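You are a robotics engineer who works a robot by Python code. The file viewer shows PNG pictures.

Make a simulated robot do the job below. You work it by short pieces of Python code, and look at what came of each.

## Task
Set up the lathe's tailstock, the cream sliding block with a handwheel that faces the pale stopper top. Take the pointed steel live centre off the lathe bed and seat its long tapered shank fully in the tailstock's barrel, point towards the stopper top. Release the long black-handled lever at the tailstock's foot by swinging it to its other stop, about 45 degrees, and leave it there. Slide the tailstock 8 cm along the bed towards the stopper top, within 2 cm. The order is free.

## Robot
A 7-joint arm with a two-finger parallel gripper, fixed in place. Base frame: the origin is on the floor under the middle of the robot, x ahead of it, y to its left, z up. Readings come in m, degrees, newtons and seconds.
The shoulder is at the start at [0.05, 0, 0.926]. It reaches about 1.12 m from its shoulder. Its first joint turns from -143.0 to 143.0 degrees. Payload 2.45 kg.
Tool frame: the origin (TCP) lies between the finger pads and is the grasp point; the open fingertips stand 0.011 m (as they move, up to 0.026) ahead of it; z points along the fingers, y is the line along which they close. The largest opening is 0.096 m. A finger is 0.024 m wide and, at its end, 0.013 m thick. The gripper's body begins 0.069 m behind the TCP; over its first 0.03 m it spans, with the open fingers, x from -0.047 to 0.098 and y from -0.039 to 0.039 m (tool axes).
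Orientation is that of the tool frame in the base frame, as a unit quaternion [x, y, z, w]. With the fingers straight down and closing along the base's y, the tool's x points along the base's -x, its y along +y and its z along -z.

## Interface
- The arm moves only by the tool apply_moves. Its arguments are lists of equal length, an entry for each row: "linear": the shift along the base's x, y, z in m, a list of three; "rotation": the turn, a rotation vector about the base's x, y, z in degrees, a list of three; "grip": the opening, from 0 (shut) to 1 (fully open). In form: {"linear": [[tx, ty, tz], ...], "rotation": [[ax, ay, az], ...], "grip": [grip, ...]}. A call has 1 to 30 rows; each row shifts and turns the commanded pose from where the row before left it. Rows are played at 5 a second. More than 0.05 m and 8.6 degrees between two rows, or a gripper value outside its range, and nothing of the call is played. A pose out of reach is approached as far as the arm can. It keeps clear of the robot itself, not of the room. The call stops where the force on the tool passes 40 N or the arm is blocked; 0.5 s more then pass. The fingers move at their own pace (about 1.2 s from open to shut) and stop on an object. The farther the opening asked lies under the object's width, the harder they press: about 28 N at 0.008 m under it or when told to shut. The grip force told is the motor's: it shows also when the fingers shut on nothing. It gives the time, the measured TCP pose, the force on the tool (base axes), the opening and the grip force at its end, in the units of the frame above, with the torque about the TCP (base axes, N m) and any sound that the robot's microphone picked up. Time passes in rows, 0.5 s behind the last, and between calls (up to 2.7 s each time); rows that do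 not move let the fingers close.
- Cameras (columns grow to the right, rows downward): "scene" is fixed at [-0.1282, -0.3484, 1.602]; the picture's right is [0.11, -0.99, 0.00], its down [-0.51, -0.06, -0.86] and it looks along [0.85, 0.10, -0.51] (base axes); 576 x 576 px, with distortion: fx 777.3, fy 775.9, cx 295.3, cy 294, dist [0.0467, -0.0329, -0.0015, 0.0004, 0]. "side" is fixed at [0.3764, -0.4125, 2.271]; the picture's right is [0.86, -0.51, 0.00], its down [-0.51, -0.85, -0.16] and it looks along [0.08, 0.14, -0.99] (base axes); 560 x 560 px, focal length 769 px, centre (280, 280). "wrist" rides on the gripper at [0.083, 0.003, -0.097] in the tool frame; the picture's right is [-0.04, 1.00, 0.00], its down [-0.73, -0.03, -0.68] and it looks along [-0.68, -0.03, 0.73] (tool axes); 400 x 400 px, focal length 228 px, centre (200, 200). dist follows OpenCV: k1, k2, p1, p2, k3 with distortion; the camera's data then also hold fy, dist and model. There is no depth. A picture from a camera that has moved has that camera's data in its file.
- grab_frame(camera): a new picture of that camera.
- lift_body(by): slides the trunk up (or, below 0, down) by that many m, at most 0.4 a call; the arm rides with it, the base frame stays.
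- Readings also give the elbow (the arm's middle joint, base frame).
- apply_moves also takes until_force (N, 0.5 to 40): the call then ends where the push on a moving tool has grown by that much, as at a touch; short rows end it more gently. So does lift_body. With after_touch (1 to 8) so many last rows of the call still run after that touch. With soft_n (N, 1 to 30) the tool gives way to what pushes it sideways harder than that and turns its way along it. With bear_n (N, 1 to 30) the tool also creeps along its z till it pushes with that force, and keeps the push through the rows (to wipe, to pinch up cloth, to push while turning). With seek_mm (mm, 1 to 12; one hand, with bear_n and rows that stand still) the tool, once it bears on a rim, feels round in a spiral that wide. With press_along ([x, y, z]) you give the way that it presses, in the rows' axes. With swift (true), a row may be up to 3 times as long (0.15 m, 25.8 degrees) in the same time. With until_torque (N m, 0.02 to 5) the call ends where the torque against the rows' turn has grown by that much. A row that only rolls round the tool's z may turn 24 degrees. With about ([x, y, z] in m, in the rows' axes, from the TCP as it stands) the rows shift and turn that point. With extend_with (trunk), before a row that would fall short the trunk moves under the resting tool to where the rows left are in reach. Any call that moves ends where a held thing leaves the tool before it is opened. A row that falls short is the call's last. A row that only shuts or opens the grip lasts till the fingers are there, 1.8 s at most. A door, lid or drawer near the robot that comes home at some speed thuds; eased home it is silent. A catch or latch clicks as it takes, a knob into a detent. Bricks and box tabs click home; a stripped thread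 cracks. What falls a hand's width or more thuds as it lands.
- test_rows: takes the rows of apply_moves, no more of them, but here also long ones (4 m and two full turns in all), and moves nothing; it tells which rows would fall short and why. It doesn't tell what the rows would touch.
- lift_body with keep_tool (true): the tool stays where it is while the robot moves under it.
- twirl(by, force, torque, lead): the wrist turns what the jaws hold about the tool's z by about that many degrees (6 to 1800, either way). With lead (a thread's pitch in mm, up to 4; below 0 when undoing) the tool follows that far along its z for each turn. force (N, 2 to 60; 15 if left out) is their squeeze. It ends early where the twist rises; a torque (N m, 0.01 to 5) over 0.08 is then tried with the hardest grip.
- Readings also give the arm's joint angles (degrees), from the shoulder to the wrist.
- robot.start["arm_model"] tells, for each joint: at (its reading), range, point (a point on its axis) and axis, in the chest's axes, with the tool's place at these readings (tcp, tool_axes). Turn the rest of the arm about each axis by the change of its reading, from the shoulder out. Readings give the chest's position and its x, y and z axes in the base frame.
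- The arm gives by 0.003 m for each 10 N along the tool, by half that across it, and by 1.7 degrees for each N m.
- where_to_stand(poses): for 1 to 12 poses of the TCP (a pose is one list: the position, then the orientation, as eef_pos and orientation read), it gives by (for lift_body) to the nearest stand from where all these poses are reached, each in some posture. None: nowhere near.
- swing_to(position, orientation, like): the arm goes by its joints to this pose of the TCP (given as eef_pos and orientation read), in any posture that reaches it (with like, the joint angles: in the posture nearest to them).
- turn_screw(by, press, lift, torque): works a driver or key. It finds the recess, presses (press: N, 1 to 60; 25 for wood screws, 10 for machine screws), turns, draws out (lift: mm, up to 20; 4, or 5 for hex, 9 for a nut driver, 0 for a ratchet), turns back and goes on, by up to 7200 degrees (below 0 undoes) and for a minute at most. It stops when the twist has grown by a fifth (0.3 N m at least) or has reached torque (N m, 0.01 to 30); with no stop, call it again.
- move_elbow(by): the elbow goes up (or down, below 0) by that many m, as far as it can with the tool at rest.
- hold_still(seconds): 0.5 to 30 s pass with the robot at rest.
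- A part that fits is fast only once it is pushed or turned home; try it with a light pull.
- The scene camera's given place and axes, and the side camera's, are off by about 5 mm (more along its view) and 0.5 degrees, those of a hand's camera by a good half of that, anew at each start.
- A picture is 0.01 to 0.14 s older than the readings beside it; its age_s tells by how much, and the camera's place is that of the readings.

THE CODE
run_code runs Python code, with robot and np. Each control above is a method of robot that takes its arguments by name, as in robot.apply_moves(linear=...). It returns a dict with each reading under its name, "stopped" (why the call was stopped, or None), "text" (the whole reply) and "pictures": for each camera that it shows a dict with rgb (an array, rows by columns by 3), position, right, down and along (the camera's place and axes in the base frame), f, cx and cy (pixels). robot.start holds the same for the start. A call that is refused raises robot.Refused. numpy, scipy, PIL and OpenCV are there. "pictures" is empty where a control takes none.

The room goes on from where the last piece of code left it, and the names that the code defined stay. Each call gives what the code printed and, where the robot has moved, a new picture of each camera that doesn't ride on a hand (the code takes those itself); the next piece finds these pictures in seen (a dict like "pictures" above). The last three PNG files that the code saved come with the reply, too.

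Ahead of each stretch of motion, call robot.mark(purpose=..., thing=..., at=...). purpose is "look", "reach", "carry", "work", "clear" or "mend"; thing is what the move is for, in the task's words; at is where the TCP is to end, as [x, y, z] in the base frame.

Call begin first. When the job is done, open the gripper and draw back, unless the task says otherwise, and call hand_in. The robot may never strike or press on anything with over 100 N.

Request:
begin()

```text
The code runs in /workdir/runs/start0.
time: 0.0
eef_pos: [0.3867, -0.308, 1.2746]
orientation: [0.001, 1.0, 0.0, 0.0]
ft_force: [-0.5, -0.7, -0.2]
wrist_torque: [-0.03, 0.04, 0.01]
width: 0.0961
grip_force: 0.0
joint angles: [31.5, 6.1, 5.2, 11.3, -11.0, 38.6, -39.7]
elbow: [0.2122, -0.1603, 1.4962]
trunk travel left (down, up): [-0.586, 0.054]
chest position: [0.0003, 0.0007, 1.0114]
chest axes: [[1.0, 0.0002, 0.0], [-0.0002, 1.0, 0.0], [0.0, 0.0, 1.0]]
at 0 s; pictures: scene, side
```

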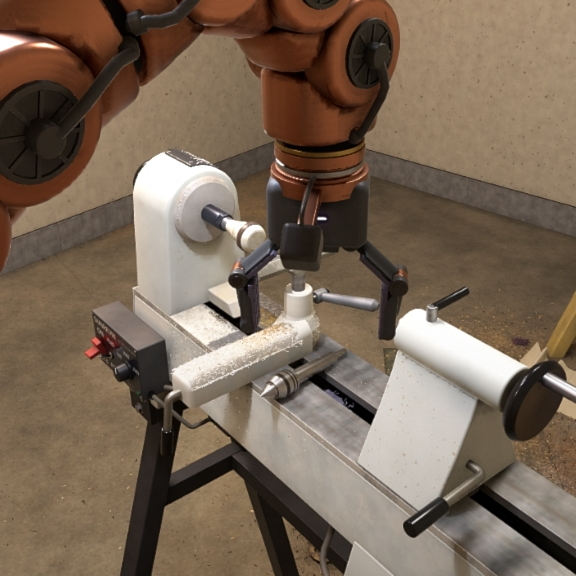

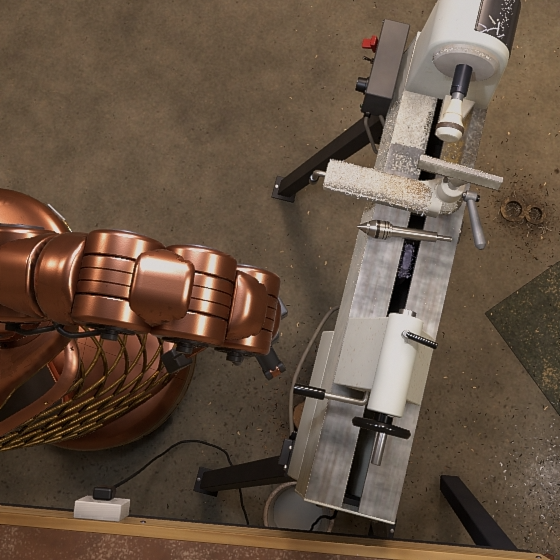

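```python
import numpy as np, cv2
from PIL import Image
S=robot.start
print({k:(v if k not in('pictures',) else list(v)) for k,v in S.items()})
for c,p in S['pictures'].items():
    print(c,{k:v for k,v in p.items() if k!='rgb'})
w=robot.grab_frame(camera='wrist')
print(w.keys())
def crop(p,x0,y0,x1,y1,s,name):
    im=Image.fromarray(p['rgb'][y0:y1,x0:x1].astype(np.uint8)).resize(((x1-x0)*s,(y1-y0)*s),Image.BICUBIC); im.save(name)
crop(S['pictures']['scene'],220,260,576,576,3,'a.png')
crop(S['pictures']['side'],270,190,500,490,4,'b.png')
crop(w['pictures']['wrist'],0,0,400,400,2,'c.png')
print({k:v for k,v in w['pictures']['wrist'].items() if k!='rgb'})
```

```text
{'stopped': None, 'text': 'time: 0.0\neef_pos: [0.3867, -0.308, 1.2746]\norientation: [0.001, 1.0, 0.0, 0.0]\nft_force: [-0.5, -0.7, -0.2]\nwrist_torque: [-0.03, 0.04, 0.01]\nwidth: 0.0961\ngrip_force: 0.0\njoint angles: [31.5, 6.1, 5.2, 11.3, -11.0, 38.6, -39.7]\nelbow: [0.2122, -0.1603, 1.4962]\ntrunk travel left (down, up): [-0.586, 0.054]\nchest position: [0.0003, 0.0007, 1.0114]\nchest axes: [[1.0, 0.0002, 0.0], [-0.0002, 1.0, 0.0], [0.0, 0.0, 1.0]]', 'time': 0.0, 'eef_pos': [0.3867, -0.308, 1.2746], 'orientation': [0.001, 1.0, 0.0, 0.0], 'ft_force': [-0.5, -0.7, -0.2], 'wrist_torque': [-0.03, 0.04, 0.01], 'width': 0.0961, 'grip_force': 0.0, 'joint angles': [31.5, 6.1, 5.2, 11.3, -11.0, 38.6, -39.7], 'elbow': [0.2122, -0.1603, 1.4962], 'trunk travel left (down, up)': [-0.586, 0.054], 'chest position': [0.0003, 0.0007, 1.0114], 'chest axes': [[1.0, 0.0002, 0.0], [-0.0002, 1.0, 0.0], [0.0, 0.0, 1.0]], 'pictures': ['scene', 'wrist', 'side'], 'arm_model': {'at': [31.52, 6.09, 5.2, 11.28, -10.98, 38.63, -39.67], 'range': [[-141.0, 141.0], [-24.0, 37.0], [-36.0, 36.0], [-17.0, 37.0], [-164.0, 164.0], [-39.0, 39.0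], [-172.0, 172.0]], 'point': [[0.05, 0.0, -0.0849], [0.0688, -0.0115, 0.1375], [0.1027, -0.0397, 0.2696], [0.2107, -0.1611, 0.4879], [0.2589, -0.2011, 0.5183], [0.3876, -0.3077, 0.4755], [0.3876, -0.3077, 0.4155]], 'axis': [[0.0, 0.0, -1.0], [1.5684, 2.5574, 0.0], [1.619, -0.9929, -0.6269], [2.2498, 3.2354, 0.6858], [0.6926, -0.5742, 0.4367], [1.9146, 2.3096, 0.0002], [0.0002, -0.0001, -1.0]], 'slides': [False, False, False, False, False, False, False], 'tcp': [0.3876, -0.3078, 0.2639], 'tool_axes': [[-1.0, -0.0002, -0.0002], [-0.0002, 1.0, -0.0001], [0.0002, -0.0001, -1.0]]}}
scene {'position': array([-0.1282, -0.3484,  1.602 ]), 'right': array([ 0.1138, -0.9935,  0.    ]), 'down': array([-0.5098, -0.0584, -0.8583]), 'along': array([ 0.8528,  0.0977, -0.5131]), 'f': 777.3, 'cx': 295.3, 'cy': 294.0, 'fy': 775.9, 'dist': array([ 0.0467, -0.0329, -0.0015,  0.0004,  0.    ]), 'model': 'radial', 'age_s': 0.055}
wrist {'position': array([ 0.3051, -0.3048,  1.3719]), 'right': array([ 0.0392,  0.9992, -0.001 ]), 'down': array([ 0.7342, -0.0281,  0.6784]), 'along': array([ 0.6778, -0.0273, -0.7347]), 'f': 227.5, 'cx': 200.0, 'cy': 200.0, 'age_s': 0.025}
side {'position': array([ 0.3764, -0.4125,  2.271 ]), 'right': array([ 0.859 , -0.5119,  0.    ]), 'down': array([-0.5052, -0.8478, -0.1614]), 'along': array([ 0.0826,  0.1387, -0.9869]), 'f': 769.3, 'cx': 280.0, 'cy': 280.0, 'age_s': 0.046}
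dict_keys(['stopped', 'text', 'taken', 'pictures'])
{'position': array([ 0.3051, -0.3048,  1.3719]), 'right': array([ 0.0392,  0.9992, -0.001 ]), 'down': array([ 0.7342, -0.0281,  0.6784]), 'along': array([ 0.6778, -0.0273, -0.7347]), 'f': 227.5, 'cx': 200.0, 'cy': 200.0, 'age_s': 0.025}
at 0 s; pictures: a.png, b.png, c.png
```

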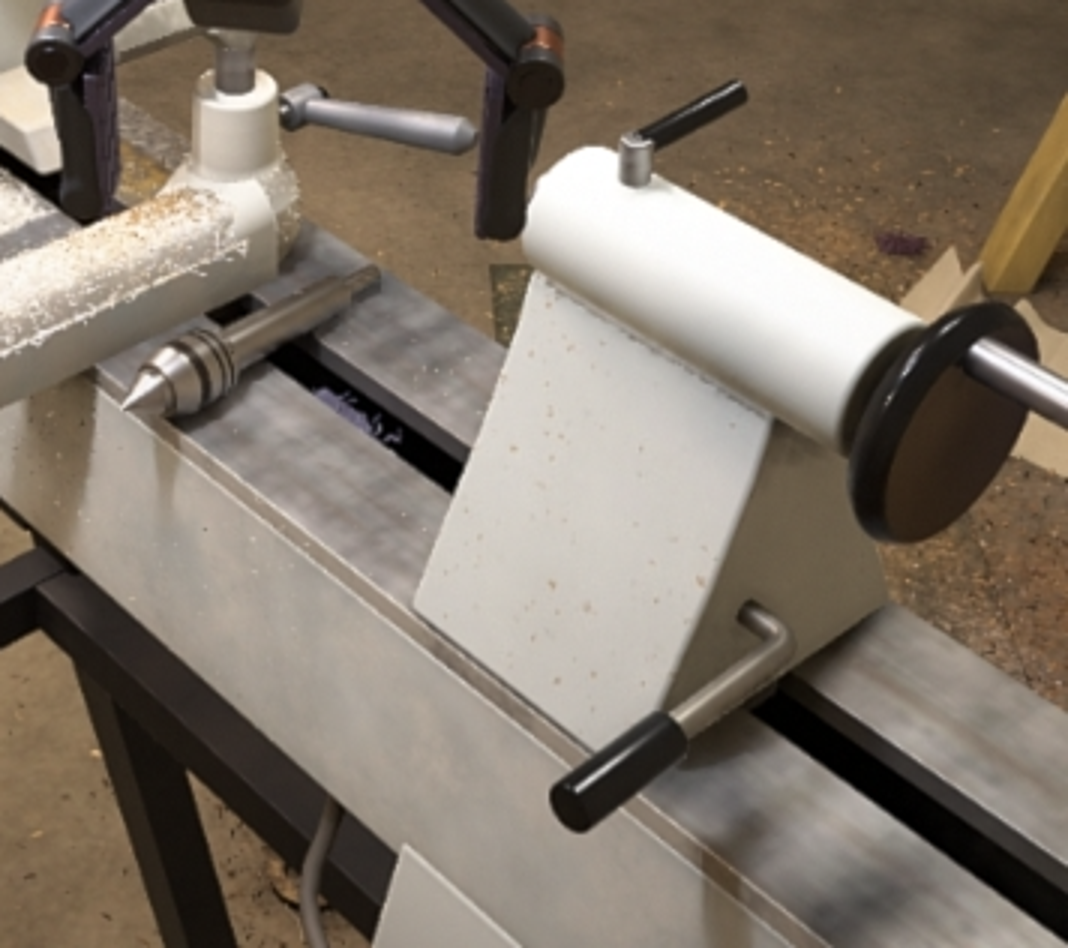

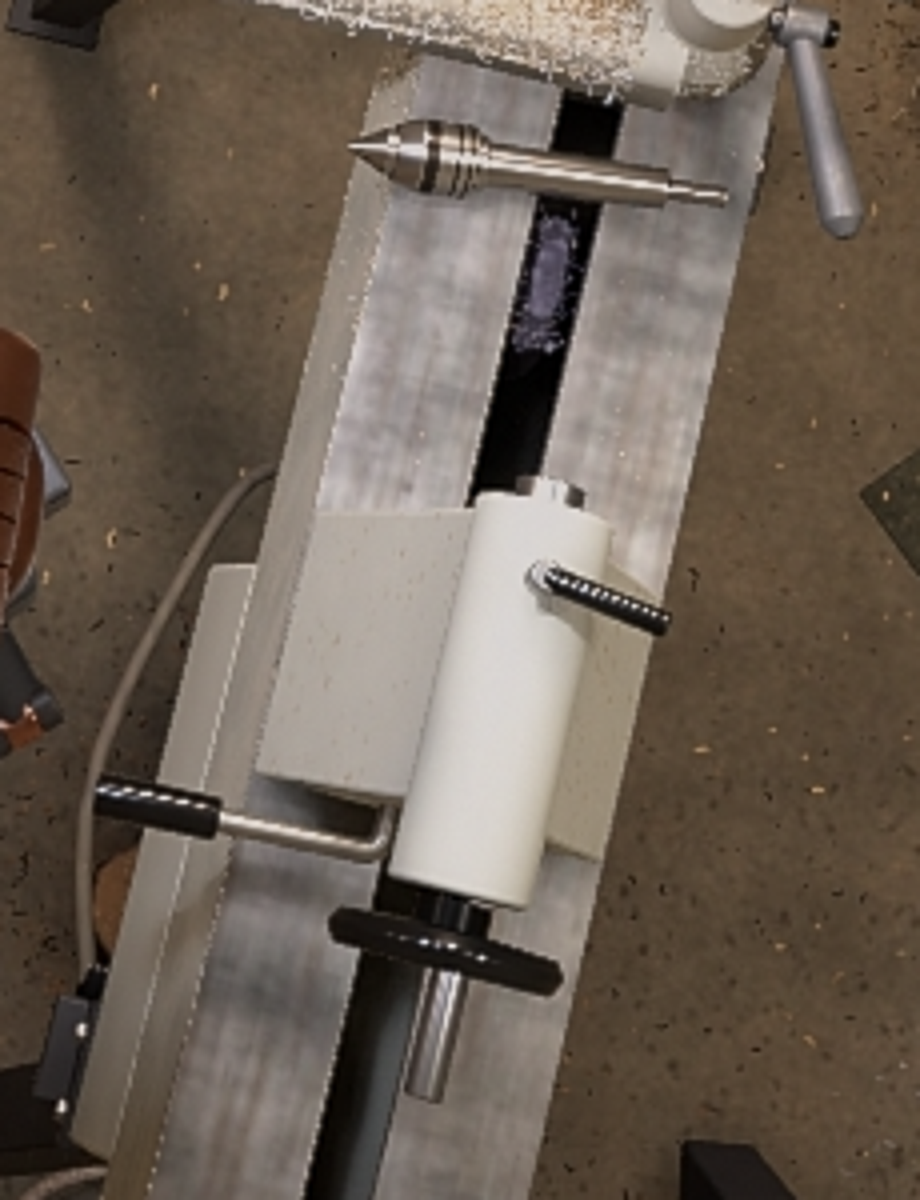

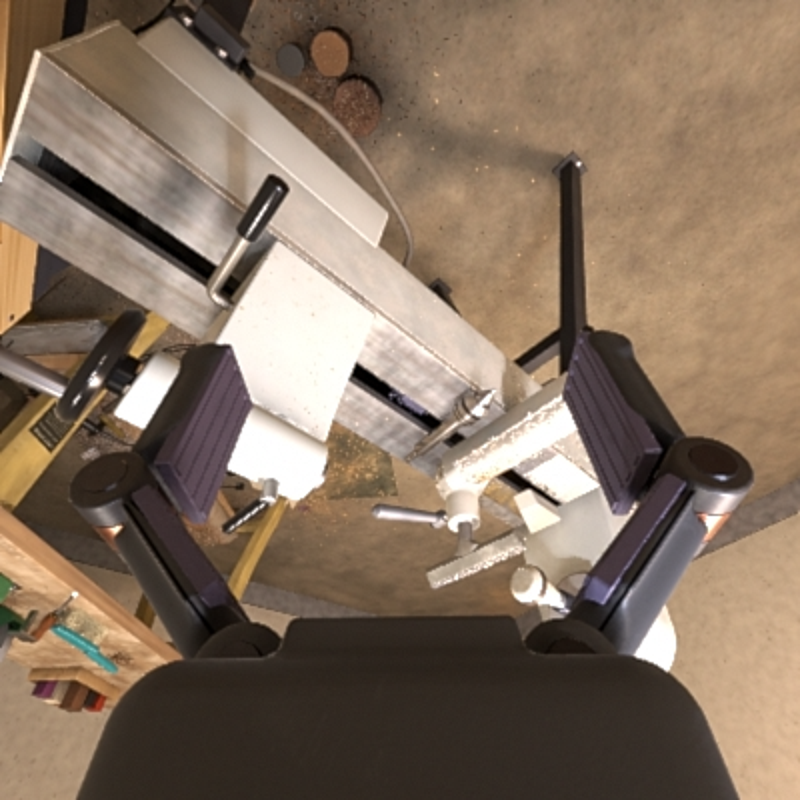

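```python
from PIL import ImageDraw
from scipy.spatial.transform import Rotation as Rot
from scipy.optimize import least_squares
np.set_printoptions(precision=4,suppress=True,linewidth=150)
def avg(cam,n=8):
    ps=[robot.grab_frame(camera=cam)['pictures'][cam] for i in range(n)]
    p=dict(ps[-1]); p['rgb']=np.mean([q['rgb'].astype(float) for q in ps],0)
    return p
P0={c:avg(c) for c in ['scene','side','wrist']}
def zoom(p,x0,y0,x1,y1,s,name,step=10,pts=None,lines=None,gamma=1.0):
    a=np.clip(p['rgb'][y0:y1,x0:x1],0,255)/255.
    a=(a**gamma*255).astype(np.uint8)
    im=Image.fromarray(a).resize(((x1-x0)*s,(y1-y0)*s),Image.BICUBIC)
    d=ImageDraw.Draw(im,'RGBA')
    T=lambda u,v:((u-x0+.5)*s,(v-y0+.5)*s)
    if step:
        for x in range(-(-x0//step)*step,x1,step):
            d.text((T(x,0)[0]-8,0),str(x),fill=(255,255,0,255))
            for y in range(-(-y0//step)*step,y1,step):
                X,Y=T(x,y); d.line([X-2,Y,X+2,Y],fill=(0,255,255,200)); d.line([X,Y-2,X,Y+2],fill=(0,255,255,200))
        for y in range(-(-y0//step)*step,y1,step):
            d.text((0,T(0,y)[1]-5),str(y),fill=(255,255,0,255))
    if pts is not None:
        for u,v in pts:
            X,Y=T(u,v); d.ellipse([X-2,Y-2,X+2,Y+2],fill=(255,0,0,255))
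    if lines is not None:
        for L in lines:
            d.line([T(u,v) for u,v in L],fill=(0,255,0,200))
    im.save(name)
def proj(p,X):
    X=np.atleast_2d(X)-p['position']
    z=X@p['along']; x=X@p['right']/z; y=X@p['down']/z
    if 'dist' in p:
        k1,k2,p1,p2,k3=p['dist']; r2=x*x+y*y; k=1+k1*r2+k2*r2**2+k3*r2**3
        x,y=x*k+2*p1*x*y+p2*(r2+2*x*x), y*k+p1*(r2+2*y*y)+2*p2*x*y
    return np.c_[p['cx']+p['f']*x,p['cy']+p.get('fy',p['f'])*y]
def ray(p,u,v):
    x=(u-p['cx'])/p['f']; y=(v-p['cy'])/p.get('fy',p['f'])
    if 'dist' in p:
        K=np.array([[p['f'],0,p['cx']],[0,p['fy'],p['cy']],[0,0,1]])
        x,y=cv2.undistortPoints(np.array([[[u,v]]],float),K,np.array(p['dist']))[0,0]
    d=p['along']+x*p['right']+y*p['down']; return d/np.linalg.norm(d)
def tri(obs):
    A=np.zeros((3,3));b=np.zeros(3)
    for p,uv in obs:
        d=ray(p,*uv);M=np.eye(3)-np.outer(d,d);A+=M;b+=M@p['position']
    X=np.linalg.solve(A,b); return X,[ (proj(p,X)[0]-uv).round(1) for p,uv in obs]
def onz(p,u,v,z):
    d=ray(p,u,v); return p['position']+d*(z-p['position'][2])/d[2]
zoom(P0['scene'],245,330,365,420,9,'a.png')
zoom(P0['side'],345,195,495,265,7,'b.png')
zoom(P0['wrist'],170,170,290,300,8,'c.png')
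```

```text
at 0 s; pictures: a.png, b.png, c.png
```

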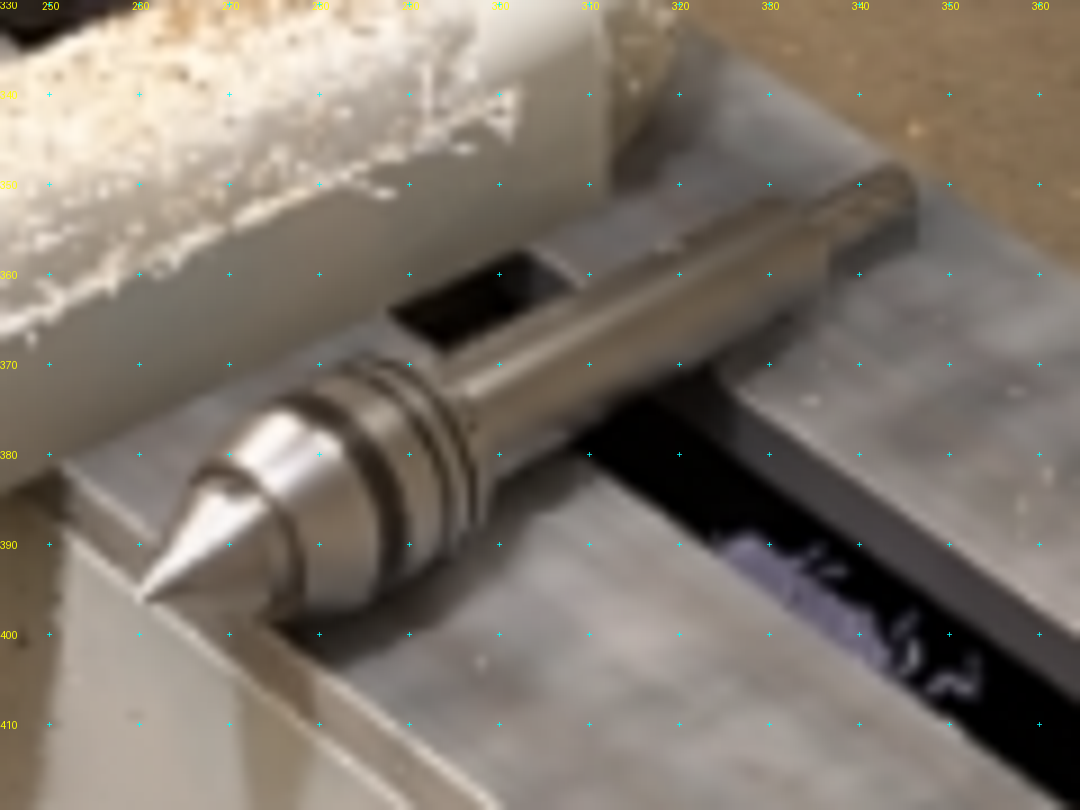

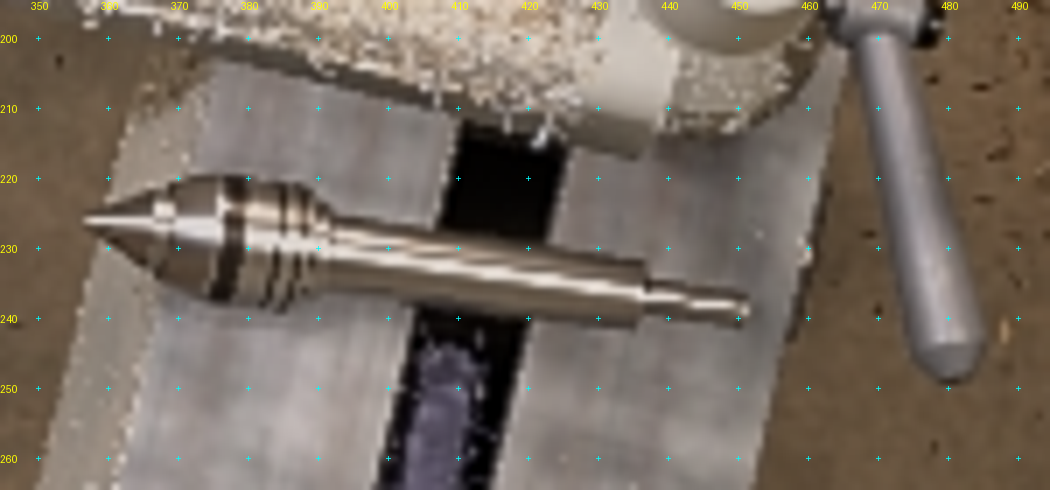

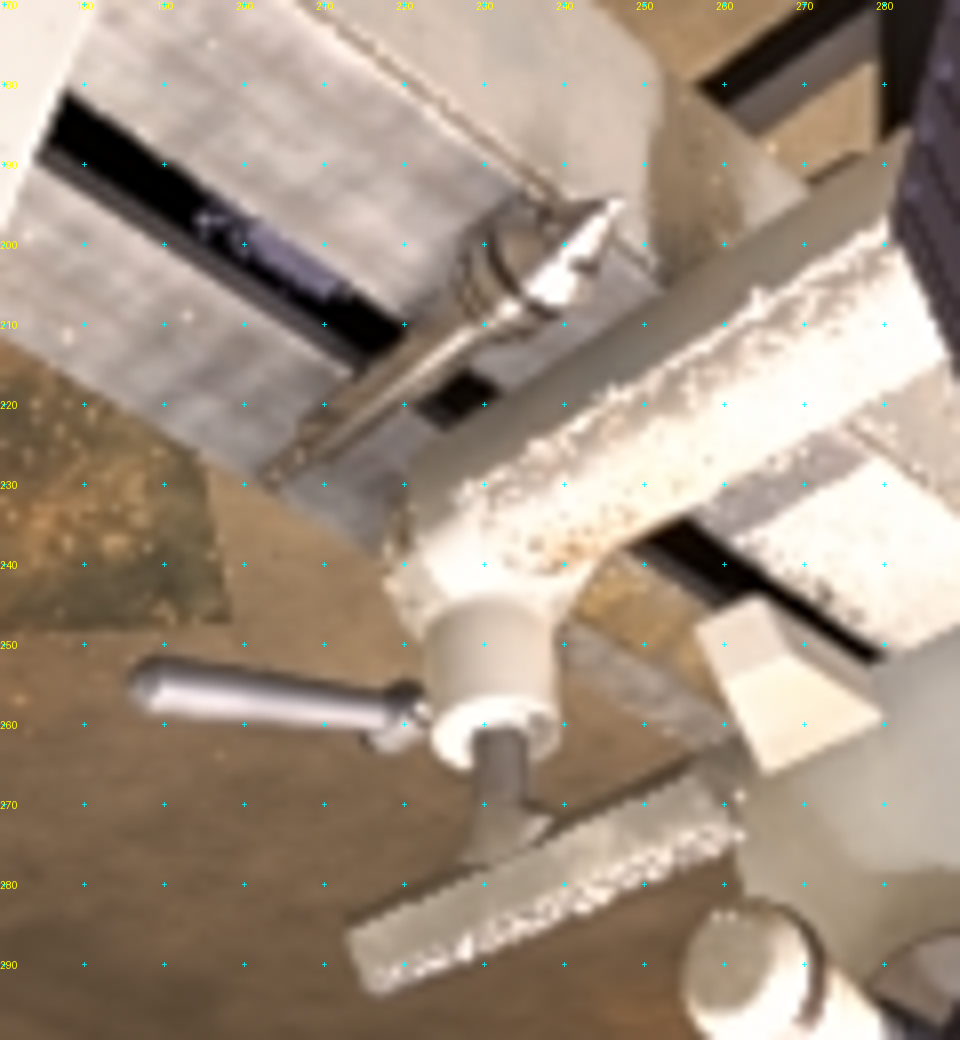

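```python
zoom(P0['scene'],345,275,576,550,4,'a.png',step=20)
zoom(P0['side'],285,295,450,475,6,'b.png')
zoom(P0['wrist'],0,75,200,275,5,'c.png')
```

```text
at 0 s; pictures: a.png, b.png, c.png
```

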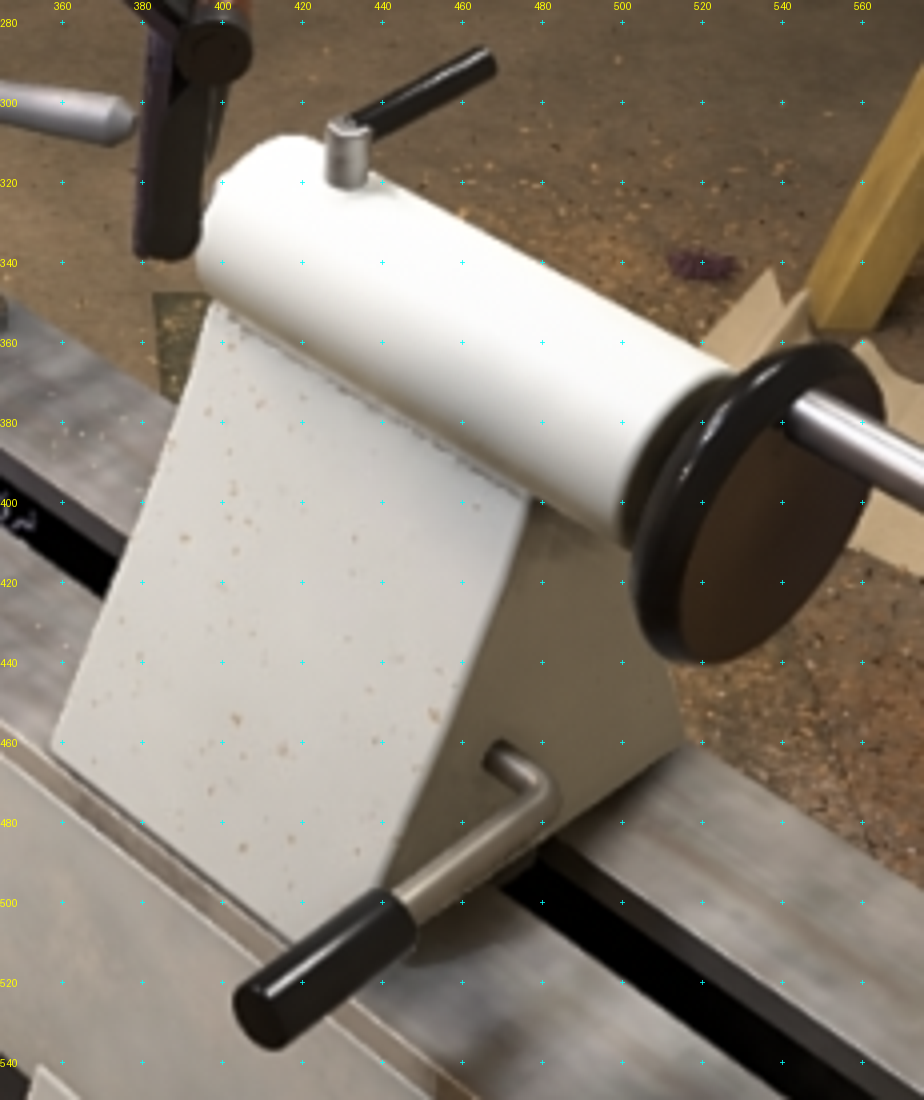

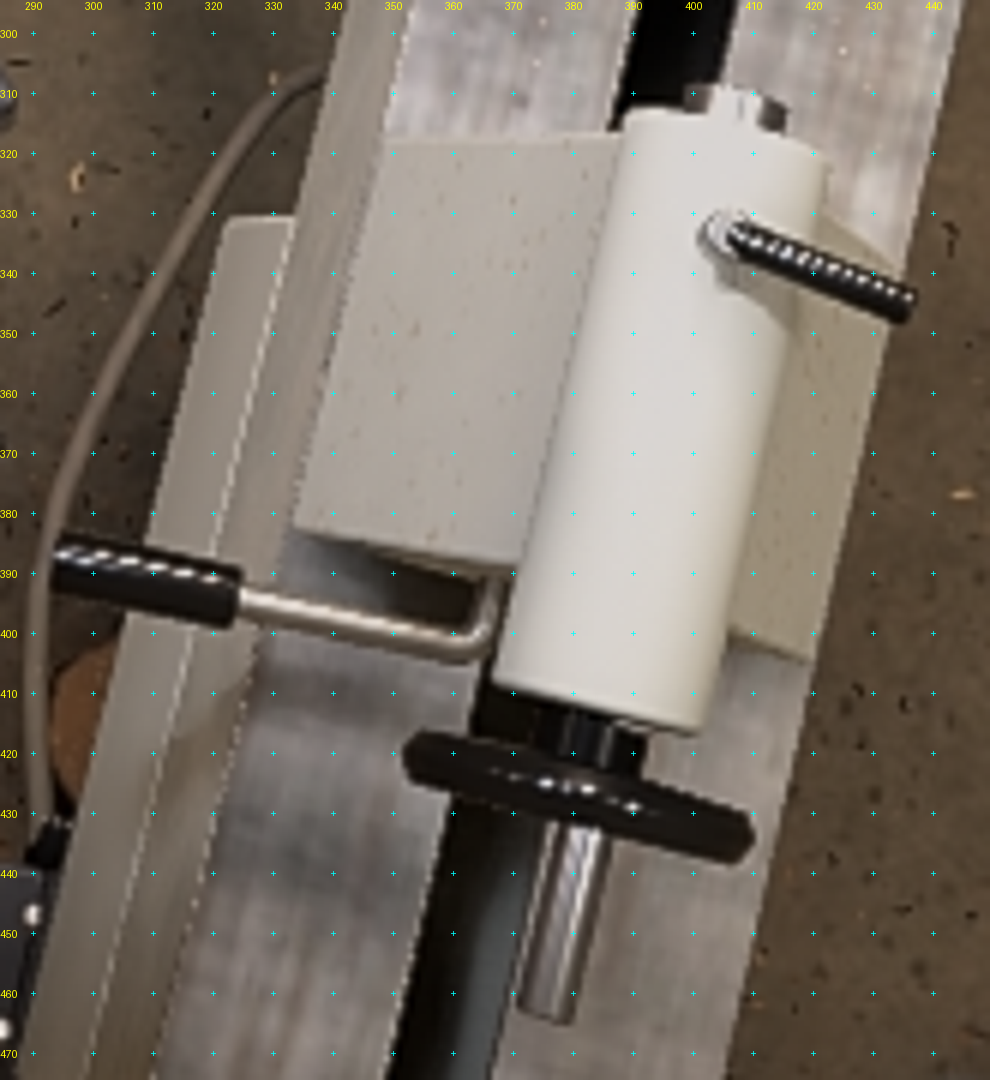

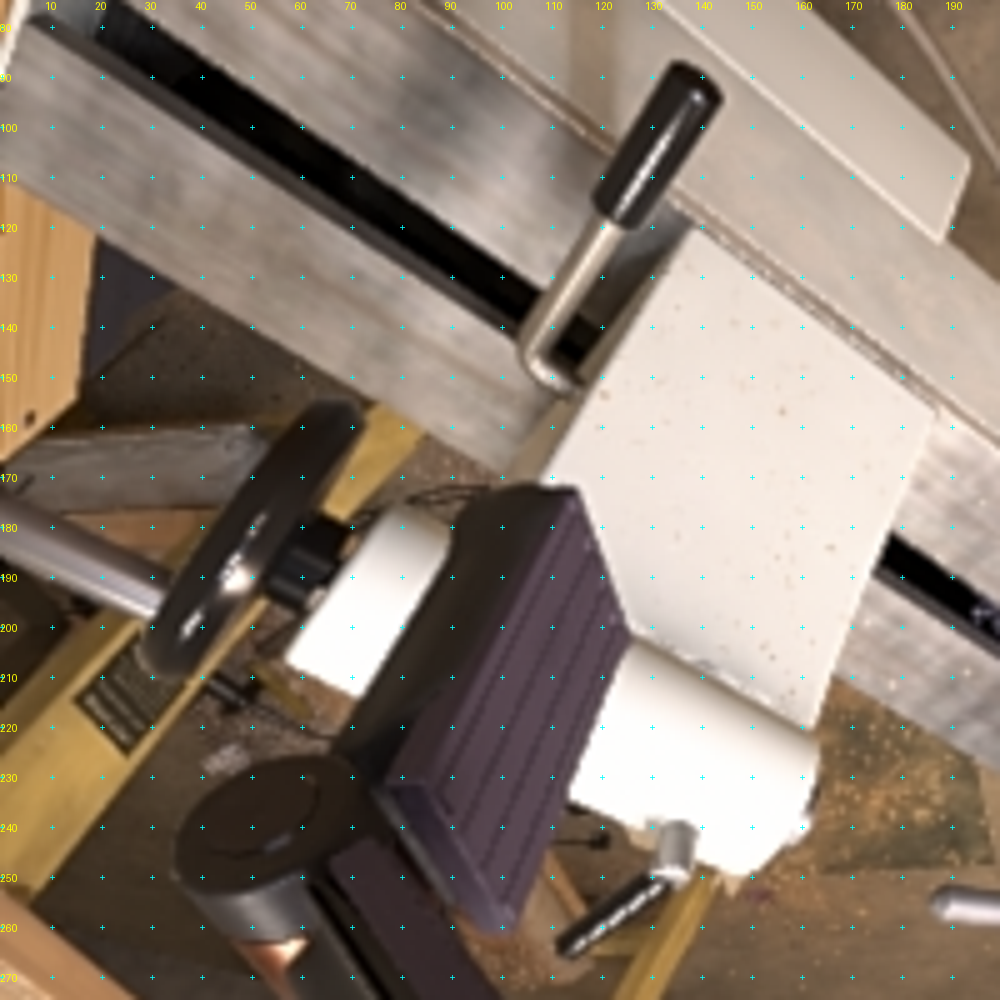

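```python
OBS={
'tip':{'scene':(259.7,396.3),'side':(356,225.8),'wrist':(247.5,194.2)},
'tang':{'scene':(344.5,352.7),'side':(451,238.8),'wrist':(202.5,229)},
'ts_near_front':{'scene':(357.3,461),'side':(348.6,318),'wrist':(187,157)},
'ts_far_back':{'scene':(515.5,459),'side':(419.3,404.5)},
'ts_near_back':{'side':(333.3,382.5),'wrist':(138,121)},
'lock_top':{'scene':(431.5,306),'side':(405,333.5),'wrist':(134,249)},
'lock_end':{'scene':(466,289),'side':(436,345.7),'wrist':(112,264.5)},
'lever_end':{'scene':(409.5,529),'side':(293.3,387.5),'wrist':(138.8,91)},
'lever_h0':{'scene':(442.5,503.5),'side':(324.3,394),'wrist':(122.3,117)},
'lever_root':{'scene':(468.5,463),'wrist':(115.5,151.5)},
'rest_lever_end':{'scene':(377,305),'side':(480.3,248),'wrist':(186.5,255)},
'ts_top_front':{'scene':(397.5,350),'wrist':(162.3,220.5)},
}
for k,o in OBS.items():
    X,r=tri([(P0[c],np.array(uv)) for c,uv in o.items()]); print(k,X,r)
zoom(P0['scene'],165,170,405,350,4,'a.png',step=10)
zoom(P0['side'],400,40,520,220,6,'b.png')
zoom(P0['wrist'],200,240,320,320,8,'c.png')
```

```text
tip [ 0.6446 -0.2145  0.9848] [array([ 0.2, -1.9]), array([-0.7, -1.6]), array([-1.3, -1.3])]
tang [ 0.777  -0.317   0.9697] [array([ 1.6, -2.7]), array([-0.3, -1.2]), array([-0. , -1.7])]
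ts_near_front [ 0.5527 -0.3433  0.9713] [array([ 0.4, -0.5]), array([-0.3, -1.5]), array([-0.9, -0.7])]
ts_far_back [ 0.5776 -0.5275  0.9705] [array([1.9, 0.2]), array([-0.5, -1.2])]
ts_near_back [ 0.4732 -0.4242  0.9748] [array([ 0. , -0.6]), array([-0.5, -0.4])]
lock_top [ 0.5829 -0.414   1.1712] [array([ 2.4, -1.6]), array([-0.7, -1.5]), array([ 0.1, -1.4])]
lock_end [ 0.6093 -0.4514  1.1799] [array([ 3.1, -2.2]), array([-0.8, -1.2]), array([ 1. , -1.6])]
lever_end [ 0.4095 -0.398   1.0217] [array([0.6, 0. ]), array([-0.2, -0.2]), array([0.2, 0.1])]
lever_h0 [ 0.4469 -0.432   1.0215] [array([1.4, 0. ]), array([-0.4, -0.4]), array([0.5, 0.1])]
lever_root [ 0.5057 -0.4602  1.024 ] [array([-0.1,  0. ]), array([-0.1,  0. ])]
rest_lever_end [ 0.7861 -0.3586  1.0457] [array([ 1.7, -2.3]), array([-0.8, -1.8]), array([-0.4, -1.5])]
ts_top_front [ 0.6016 -0.3822  1.0989] [array([ 1.3, -1.4]), array([ 0.8, -0.9])]
at 0 s; pictures: a.png, b.png, c.png
```

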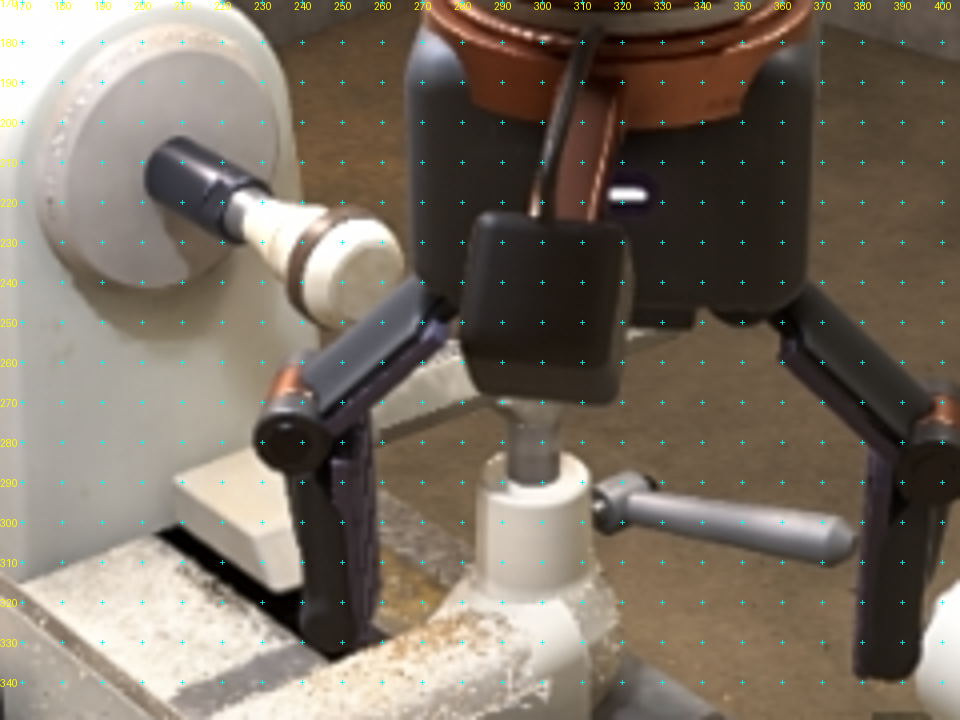

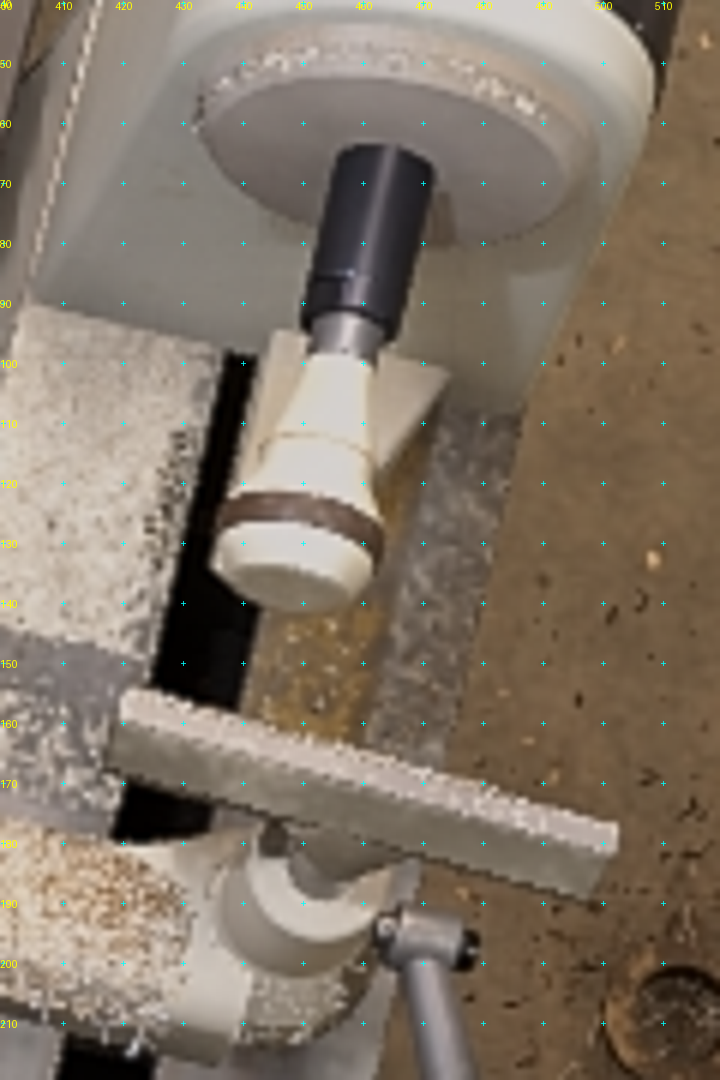

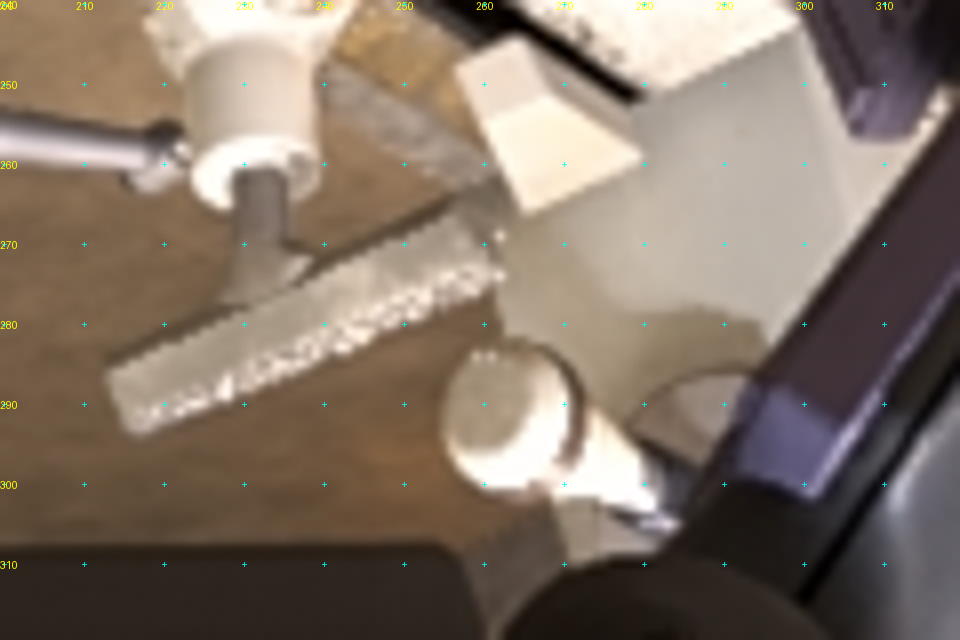

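```python
OBS.update({
'stopper':{'scene':(256.5,239),'side':(447.8,137.7),'wrist':(261,290)},
'rest_far_top':{'side':(502,178.5),'wrist':(216,293)},
'rest_near_top':{'side':(420.3,156),'wrist':(262.3,274)},
'block_c':{'scene':(208,289),'wrist':(280,259),'side':(445.5,94.5)},
'slot_c':{'scene':(203.3,302.3),'wrist':(280.5,251.7),'side':(436.7,97.7)},
'post':{'scene':(298,288.5),'wrist':(231.5,261.5),'side':(453.7,185.5)},
})
def corr(p,d):
    q=dict(p); Rm=np.c_[p['right'],p['down'],p['along']]
    U,_,Vt=np.linalg.svd(Rm); Rm=U@Vt
    q['position']=p['position']+Rm@d[:3]
    R2=Rm@Rot.from_rotvec(d[3:6]).as_matrix()
    q['right'],q['down'],q['along']=R2.T
    return q
VIEWS={'scene':('scene',P0['scene']),'side':('side',P0['side']),'wrist':('wrist',P0['wrist'])}
CI={'scene':0,'side':1,'wrist':2}
SIG=np.array([[.004,.004,.007]+[np.radians(.4)]*3]*2+[[.002,.002,.003]+[np.radians(.25)]*3])
def BA(OBS,extra=None):
    ks=list(OBS)
    X0=np.array([tri([(VIEWS[c][1],np.array(uv)) for c,uv in OBS[k].items()])[0] for k in ks])
    def f(x):
        D=x[:18].reshape(3,6); X=x[18:].reshape(-1,3)
        V={n:corr(p,D[CI[c]]) for n,(c,p) in VIEWS.items()}
        r=[(D/SIG).ravel()]
        for i,k in enumerate(ks):
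            for c,uv in OBS[k].items(): r.append((proj(V[c],X[i])[0]-uv)/.6)
        if extra: r.append(extra(dict(zip(ks,X)),V))
        return np.concatenate(r)
    s=least_squares(f,np.r_[np.zeros(18),X0.ravel()],loss='soft_l1',f_scale=1.5,x_scale=.01)
    D=s.x[:18].reshape(3,6); X=dict(zip(ks,s.x[18:].reshape(-1,3)))
    V={n:corr(p,D[CI[c]]) for n,(c,p) in VIEWS.items()}
    print(np.c_[D[:,:3]*1000,np.degrees(D[:,3:])])
    for k in ks: print(k,X[k],{c:tuple((proj(V[c],X[k])[0]-uv).round(1).tolist()) for c,uv in OBS[k].items()})
    return D,X,V
ex=lambda X,V:np.array([(X['ts_near_front'][2]-X['ts_near_back'][2])/.001,(X['ts_near_front'][2]-X['ts_far_back'][2])/.001,(X['ts_near_front'][2]-X['slot_c'][2]-.001)/.002])
D,X,V=BA(OBS,ex)
zb=X['slot_c'][2]
for a,b in [((436.7,97.7),(348,474)),((425.6,216),(366,474)),((463,212),(404.5,474))]:
    A=onz(V['side'],*a,zb);B=onz(V['side'],*b,zb);print(A,B,np.degrees(np.arctan2(*(A-B)[1::-1])))
print('banjo foot',onz(V['scene'],252,381.5,zb),onz(V['scene'],287.7,364,zb),onz(V['scene'],312,351.5,zb),onz(V['side'],376,203,zb),onz(V['side'],410,211.5,zb),onz(V['side'],435,217,zb))
print(proj(V['scene'],[[.3867,-.308+.048,1.2746-.011],[.3867,-.308-.048,1.2746-.011],[.3867-.012,-.308-.048,1.2746-.011]]))
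```

```text
[[-0.0608  0.5471 -5.8573  0.4486  0.0677  0.3783]
 [-1.2689 -0.4014  2.6632  0.0139 -0.1127 -0.2606]
 [-0.2153  0.5388  0.8267  0.0545 -0.0761 -0.0548]]
tip [ 0.6387 -0.2155  0.9953] {'scene': (-0.0, -0.1), 'side': (-0.1, -0.2), 'wrist': (-0.3, -0.1)}
tang [ 0.7703 -0.316   0.979 ] {'scene': (0.1, -0.3), 'side': (0.2, 0.2), 'wrist': (0.7, -0.6)}
ts_near_front [ 0.5487 -0.3426  0.9806] {'scene': (-0.1, 0.3), 'side': (0.2, -0.4), 'wrist': (-0.5, -0.0)}
ts_far_back [ 0.5735 -0.5247  0.98  ] {'scene': (0.2, -0.3), 'side': (-0.4, -0.1)}
ts_near_back [ 0.4708 -0.4222  0.9808] {'side': (0.4, -0.1), 'wrist': (0.1, -0.5)}
lock_top [ 0.5794 -0.4128  1.1768] {'scene': (-0.0, 0.2), 'side': (-0.1, -0.2), 'wrist': (-0.2, 0.2)}
lock_end [ 0.606  -0.45    1.1848] {'scene': (0.2, -0.1), 'side': (-0.1, 0.2), 'wrist': (0.5, -0.0)}
lever_end [ 0.4076 -0.3968  1.0286] {'scene': (-0.1, -0.1), 'side': (0.3, 0.4), 'wrist': (0.2, -0.2)}
lever_h0 [ 0.4444 -0.4303  1.0286] {'scene': (0.1, -0.0), 'side': (-0.1, 0.3), 'wrist': (0.4, 0.1)}
lever_root [ 0.5037 -0.4598  1.0304] {'scene': (-0.4, 0.3), 'wrist': (-0.8, 0.7)}
rest_lever_end [ 0.7798 -0.3577  1.054 ] {'scene': (0.0, -0.0), 'side': (-0.0, -0.1), 'wrist': (-0.1, -0.0)}
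ts_top_front [ 0.5924 -0.3814  1.1097] {'scene': (0.0, -0.0), 'wrist': (0.0, -0.1)}
stopper [ 0.8044 -0.19    1.1338] {'scene': (-0.2, 0.1), 'side': (-0.1, -0.1), 'wrist': (-0.6, 0.2)}
rest_far_top [ 0.8467 -0.2862  1.1189] {'side': (0.2, 0.4), 'wrist': (0.8, 0.0)}
rest_near_top [ 0.7565 -0.1908  1.1211] {'side': (-0.1, -0.1), 'wrist': (-0.3, 0.0)}
block_c [ 0.8946 -0.0954  0.9978] {'scene': (-0.2, 0.0), 'wrist': (-0.4, 0.1), 'side': (-0.0, 0.0)}
slot_c [ 0.8858 -0.0886  0.9787] {'scene': (-0.2, -0.1), 'wrist': (0.4, 0.1), 'side': (0.2, 0.4)}
post [ 0.7954 -0.2485  1.0647] {'scene': (0.6, 0.0), 'wrist': (-0.1, -0.1), 'side': (-0.4, -0.7)}
[ 0.8859 -0.0878  0.9787] [ 0.4144 -0.5609  0.9787] 45.09930666858897
[ 0.7543 -0.2595  0.9787] [ 0.4397 -0.5758  0.9787] 45.15646754266029
[ 0.8136 -0.2862  0.9787] [ 0.4938 -0.6077  0.9787] 45.14914009270503
banjo foot [ 0.6901 -0.1969  0.9787] [ 0.7347 -0.2396  0.9787] [ 0.7683 -0.2702  0.9787] [ 0.6929 -0.1965  0.9787] [ 0.7354 -0.2391  0.9787] [ 0.7673 -0.2692  0.9787]
[[258.4284 327.8658]
 [378.0068 334.546 ]
 [377.7271 342.9599]]
at 0 s; pictures: none, as the robot has not moved
```

```python
ang=np.radians(45.12); U=np.array([np.cos(ang),np.sin(ang),0]); W=np.array([-np.sin(ang),np.cos(ang),0]); Z=np.array([0,0,1.])
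B=np.array([U,W,Z])
cur=dict(robot.start)
def pose(): return np.array(cur['eef_pos']),Rot.from_quat(cur['orientation'])
def frame(x,z):
    x=np.array(x,float);x/=np.linalg.norm(x); z=np.array(z,float); z=z-x*(z@x); z/=np.linalg.norm(z)
    return Rot.from_matrix(np.c_[x,np.cross(z,x),z])
def rows_from(Ps,Rs,gs):
    return dict(linear=np.diff(Ps,axis=0).tolist(),rotation=[(Rs[i+1]*Rs[i].inv()).as_rotvec(degrees=True).tolist() for i in range(len(Rs)-1)],grip=[float(np.clip(g,0,1)) for g in gs])
from math import comb
def plan(p1,R1,g0,g1,n,via=(),start=None,rt=(0,1),gt=(0,1)):
    p0,R0=start or pose()
    t=np.linspace(0,1,n+1); s=(1-np.cos(np.pi*t))/2
    C=[p0]+[np.array(v) for v in via]+[np.array(p1)]; m=len(C)-1
    Ps=sum(comb(m,k)*(s**k*(1-s)**(m-k))[:,None]*C[k] for k in range(m+1))
    rv=(R1*R0.inv()).as_rotvec()
    sr=(1-np.cos(np.pi*np.clip((t-rt[0])/(rt[1]-rt[0]),0,1)))/2
    Rs=[Rot.from_rotvec(rv*a)*R0 for a in sr]
    sg=np.clip((t[1:]-gt[0])/(gt[1]-gt[0]),0,1)
    return rows_from(Ps,Rs,g0+(g1-g0)*sg)
def run(rows,**kw):
    global cur
    r=robot.apply_moves(**rows,**kw); cur=r; print(r['text']); print('bed frame pos',B@np.array(r['eef_pos']),'F',B@np.array(r['ft_force']),'T',B@np.array(r['wrist_torque'])); return r
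for k in X: print(k,B@X[k])
ax=X['tip']-X['tang']; print(np.linalg.norm(ax)); ax/=np.linalg.norm(ax)
G=X['tip']-ax*.043; Rg=frame(ax,-Z); zg=Rg.as_matrix()[:,2]
pre=G-zg*.085
rw=plan(pre,Rg,1,.47,14,via=[pre+[-.02,-.005,.12]])
print(G,pre); print(robot.test_rows(**rw)['text'])
Ri=frame(U,-Z); pi_=B.T@np.array([.30,-.702,1.146]); pi2=B.T@np.array([.18,-.702,1.146])
Ps=[pose()[0],pre,G-zg*.012,pre,pi_,pi2];Rs=[pose()[1],Rg,Rg,Rg,Ri,Ri]
print(robot.test_rows(**rows_from(np.array(Ps),Rs,[.5]*5))['text'])
for n,uv in [('quill face',(407.5,310)),('housing front',(405,315.5)),('housing back',(383.5,412.5)),('wheel L',(351.5,420)),('wheel R',(410,434)),('wheel',(381,427.5))]: print(n,B@onz(V['side'],*uv,1.134))
```

```text
tip [ 0.2979 -0.6046  0.9953]
tang [ 0.3196 -0.7688  0.979 ]
ts_near_front [ 0.1444 -0.6306  0.9806]
ts_far_back [ 0.0329 -0.7766  0.98  ]
ts_near_back [ 0.0331 -0.6315  0.9808]
lock_top [ 0.1163 -0.7018  1.1768]
lock_end [ 0.1088 -0.7469  1.1848]
lever_end [ 0.0065 -0.5688  1.0286]
lever_h0 [ 0.0087 -0.6185  1.0286]
lever_root [ 0.0296 -0.6814  1.0304]
rest_lever_end [ 0.2968 -0.805   1.054 ]
ts_top_front [ 0.1477 -0.6889  1.1097]
stopper [ 0.433  -0.704   1.1338]
rest_far_top [ 0.3947 -0.8019  1.1189]
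rest_near_top [ 0.3986 -0.6707  1.1211]
block_c [ 0.5637 -0.7012  0.9978]
slot_c [ 0.5622 -0.6902  0.9787]
post [ 0.3852 -0.7389  1.0647]
0.16639990510230468
[ 0.6727 -0.2415  0.9911] [ 0.6793 -0.2466  1.0757]
would fall short: row 5, 6, 7 (row 5: joint 6 at its end (1 is at the shoulder); short by 0.026 m and 2.0 degrees; the last pose is in reach with the trunk moved by 0.05 m; with extend_with the robot looks for a place from which the rows are in reach)
would fall short: row 1, 3, 4, 5 (row 1: joint 6 at its end (1 is at the shoulder); short by 0.056 m and 6.0 degrees; no clear posture reaches the last pose from here; it does with the tool turned by [0.0, -15.0, 0.0] degrees about the base axes; with extend_with the robot looks for a place from which the rows are in reach)
quill face [ 0.1567 -0.7035  1.134 ]
housing front [ 0.1477 -0.7017  1.134 ]
housing back [ 0.0018 -0.703   1.134 ]
wheel L [-0.0202 -0.6605  1.134 ]
wheel R [-0.0186 -0.7471  1.134 ]
wheel [-0.02   -0.7043  1.134 ]
at 0 s; pictures: scene, side
```

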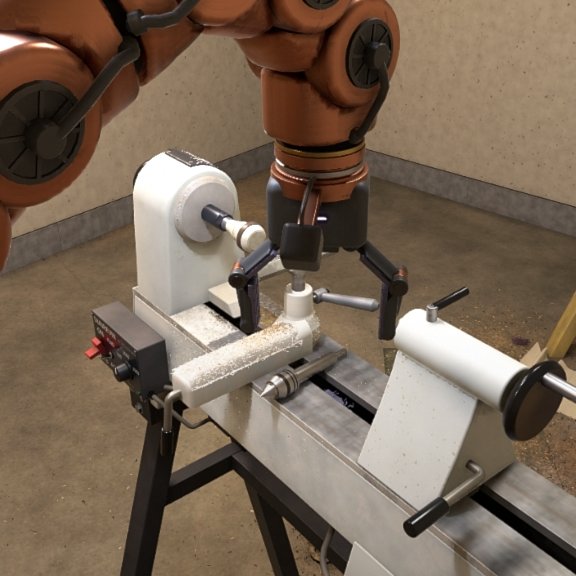

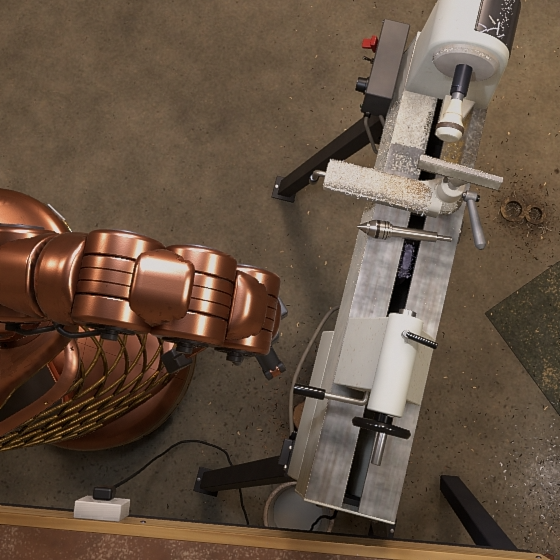

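```python
AM=S['arm_model']; q0=np.array(AM['at']); rng=np.array(AM['range']); chest0=np.array(S['chest position'])
def fk(q,dz=0,allp=False):
    Rm=Rot.identity(); t=np.zeros(3); pts=[]
    for i in range(7):
        p=np.array(AM['point'][i]); Ri_=Rot.from_rotvec(np.array(AM['axis'][i])*np.radians(q[i]-q0[i]))
        pts.append(Rm.apply(p)+t+chest0+[0,0,dz])
        t=t+Rm.apply(p-Ri_.apply(p)); Rm=Rm*Ri_
    out=Rm.apply(AM['tcp'])+t+chest0+[0,0,dz], Rm*Rot.from_matrix(np.array(AM['tool_axes']).T)
    return out+(np.array(pts),) if allp else out
def ik(p,Rt,dz=0,qs=None):
    qs=q0 if qs is None else qs
    def f(q):
        a,b=fk(q,dz); return np.r_[(a-p)*1000,(b*Rt.inv()).as_rotvec(degrees=True)*5,(q-rng.mean(1))/(rng[:,1]-rng[:,0])*.5]
    s=least_squares(f,np.clip(qs,rng[:,0]+.01,rng[:,1]-.01),bounds=rng.T); return s.x.round(1),np.linalg.norm(s.fun[:6]).round(1)
for dz in [.05,0,-.2,-.4]:
    print('dz',dz)
    for n,p,Rt in [('pre',pre,Rg),('grasp',G-zg*.012,Rg),('pre v',pre,frame(ax*[1,1,0],-Z)),('ins0',pi_,Ri),('ins1',pi2,Ri)]+[('ins lean%d'%a,pi2,Rot.from_rotvec(-U*np.radians(a))*Ri) for a in (10,20)]:
        print(' ',n,*ik(p,Rt,dz))
print((Rot.from_rotvec(-U*np.radians(20))*Ri).as_matrix()[:,2])
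print(robot.where_to_stand(poses=[list(p)+list(r.as_quat()) for p,r in [(pre,Rg),(G-zg*.012,Rg),(pi_,Ri),(pi2,Ri)]])['text'])
```

```text
dz 0.05
  pre [19.8 22.   1.2 -0.7  0.6 39.  15.8] 38.5
  grasp [19.6 24.8  1.2 -2.3  1.  39.  15.9] 25.3
  pre v [19.2 22.4  1.  -1.7 -0.9 39.  15.8] 20.3
  ins0 [ 21.   20.7   1.   -1.9  -1.1  39.  111.4] 63.4
  ins1 [ 30.4  19.8   1.   -0.4  -1.2  39.  102. ] 38.8
  ins lean10 [ 29.8  20.6   0.7  -2.3  -3.4  39.  101.9] 6.2
  ins lean20 [ 25.3  17.2   2.8   4.7  -8.4  29.9 103.1] 0.0
dz 0
  pre [19.8 20.1  1.1  0.4  0.5 39.  15.9] 48.4
  grasp [19.6 22.7  1.2 -1.   0.7 39.  15.9] 30.2
  pre v [19.2 20.4  1.  -0.6 -1.1 39.  15.8] 29.7
  ins0 [ 21.   19.    1.   -1.   -1.3  39.  111.4] 75.7
  ins1 [ 30.3  18.    1.    0.4  -1.4  39.  102.1] 52.4
  ins lean10 [ 29.6  18.7   0.8  -1.4  -3.7  39.  101.8] 19.0
  ins lean20 [ 25.6  16.9   2.5   2.2  -8.3  33.6 101.9] 0.0
dz -0.2
  pre [19.7 13.7  1.1  2.7 -0.1 39.  16.3] 115.2
  grasp [19.6 15.6  1.1  2.5  0.1 39.  16.3] 82.4
  pre v [18.8 13.9  1.   1.9 -2.  39.  15.8] 95.7
  ins0 [ 20.6  13.4   1.    0.5  -2.1  39.  111.4] 149.3
  ins1 [ 29.9  12.3   1.    1.8  -2.3  39.  102.1] 130.4
  ins lean10 [ 29.   12.8   0.8   0.4  -4.9  39.  101.3] 95.9
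  ins lean20 [ 28.6  13.4   0.4  -1.3  -7.   39.  100.7] 62.4
dz -0.4
  pre [19.4  9.4  1.   2.4 -0.3 39.  16.8] 212.0
  grasp [19.3 10.5  1.1  3.  -0.2 39.  16.8] 171.0
  pre v [18.3  9.6  1.   1.7 -2.9 39.  15.8] 192.6
  ins0 [ 20.3   9.7   0.8  -0.2  -2.7  39.  111.3] 249.9
  ins1 [ 29.4   8.7   0.9   1.   -3.   39.  102. ] 234.2
  ins lean10 [ 28.7   9.1   0.6  -0.4  -5.7  39.  100.6] 200.2
  ins lean20 [28.6  9.6  0.  -1.8 -7.5 39.  99.5] 167.2
[ 0.2424 -0.2413 -0.9397]
by: None
at 0 s; pictures: scene, side
```

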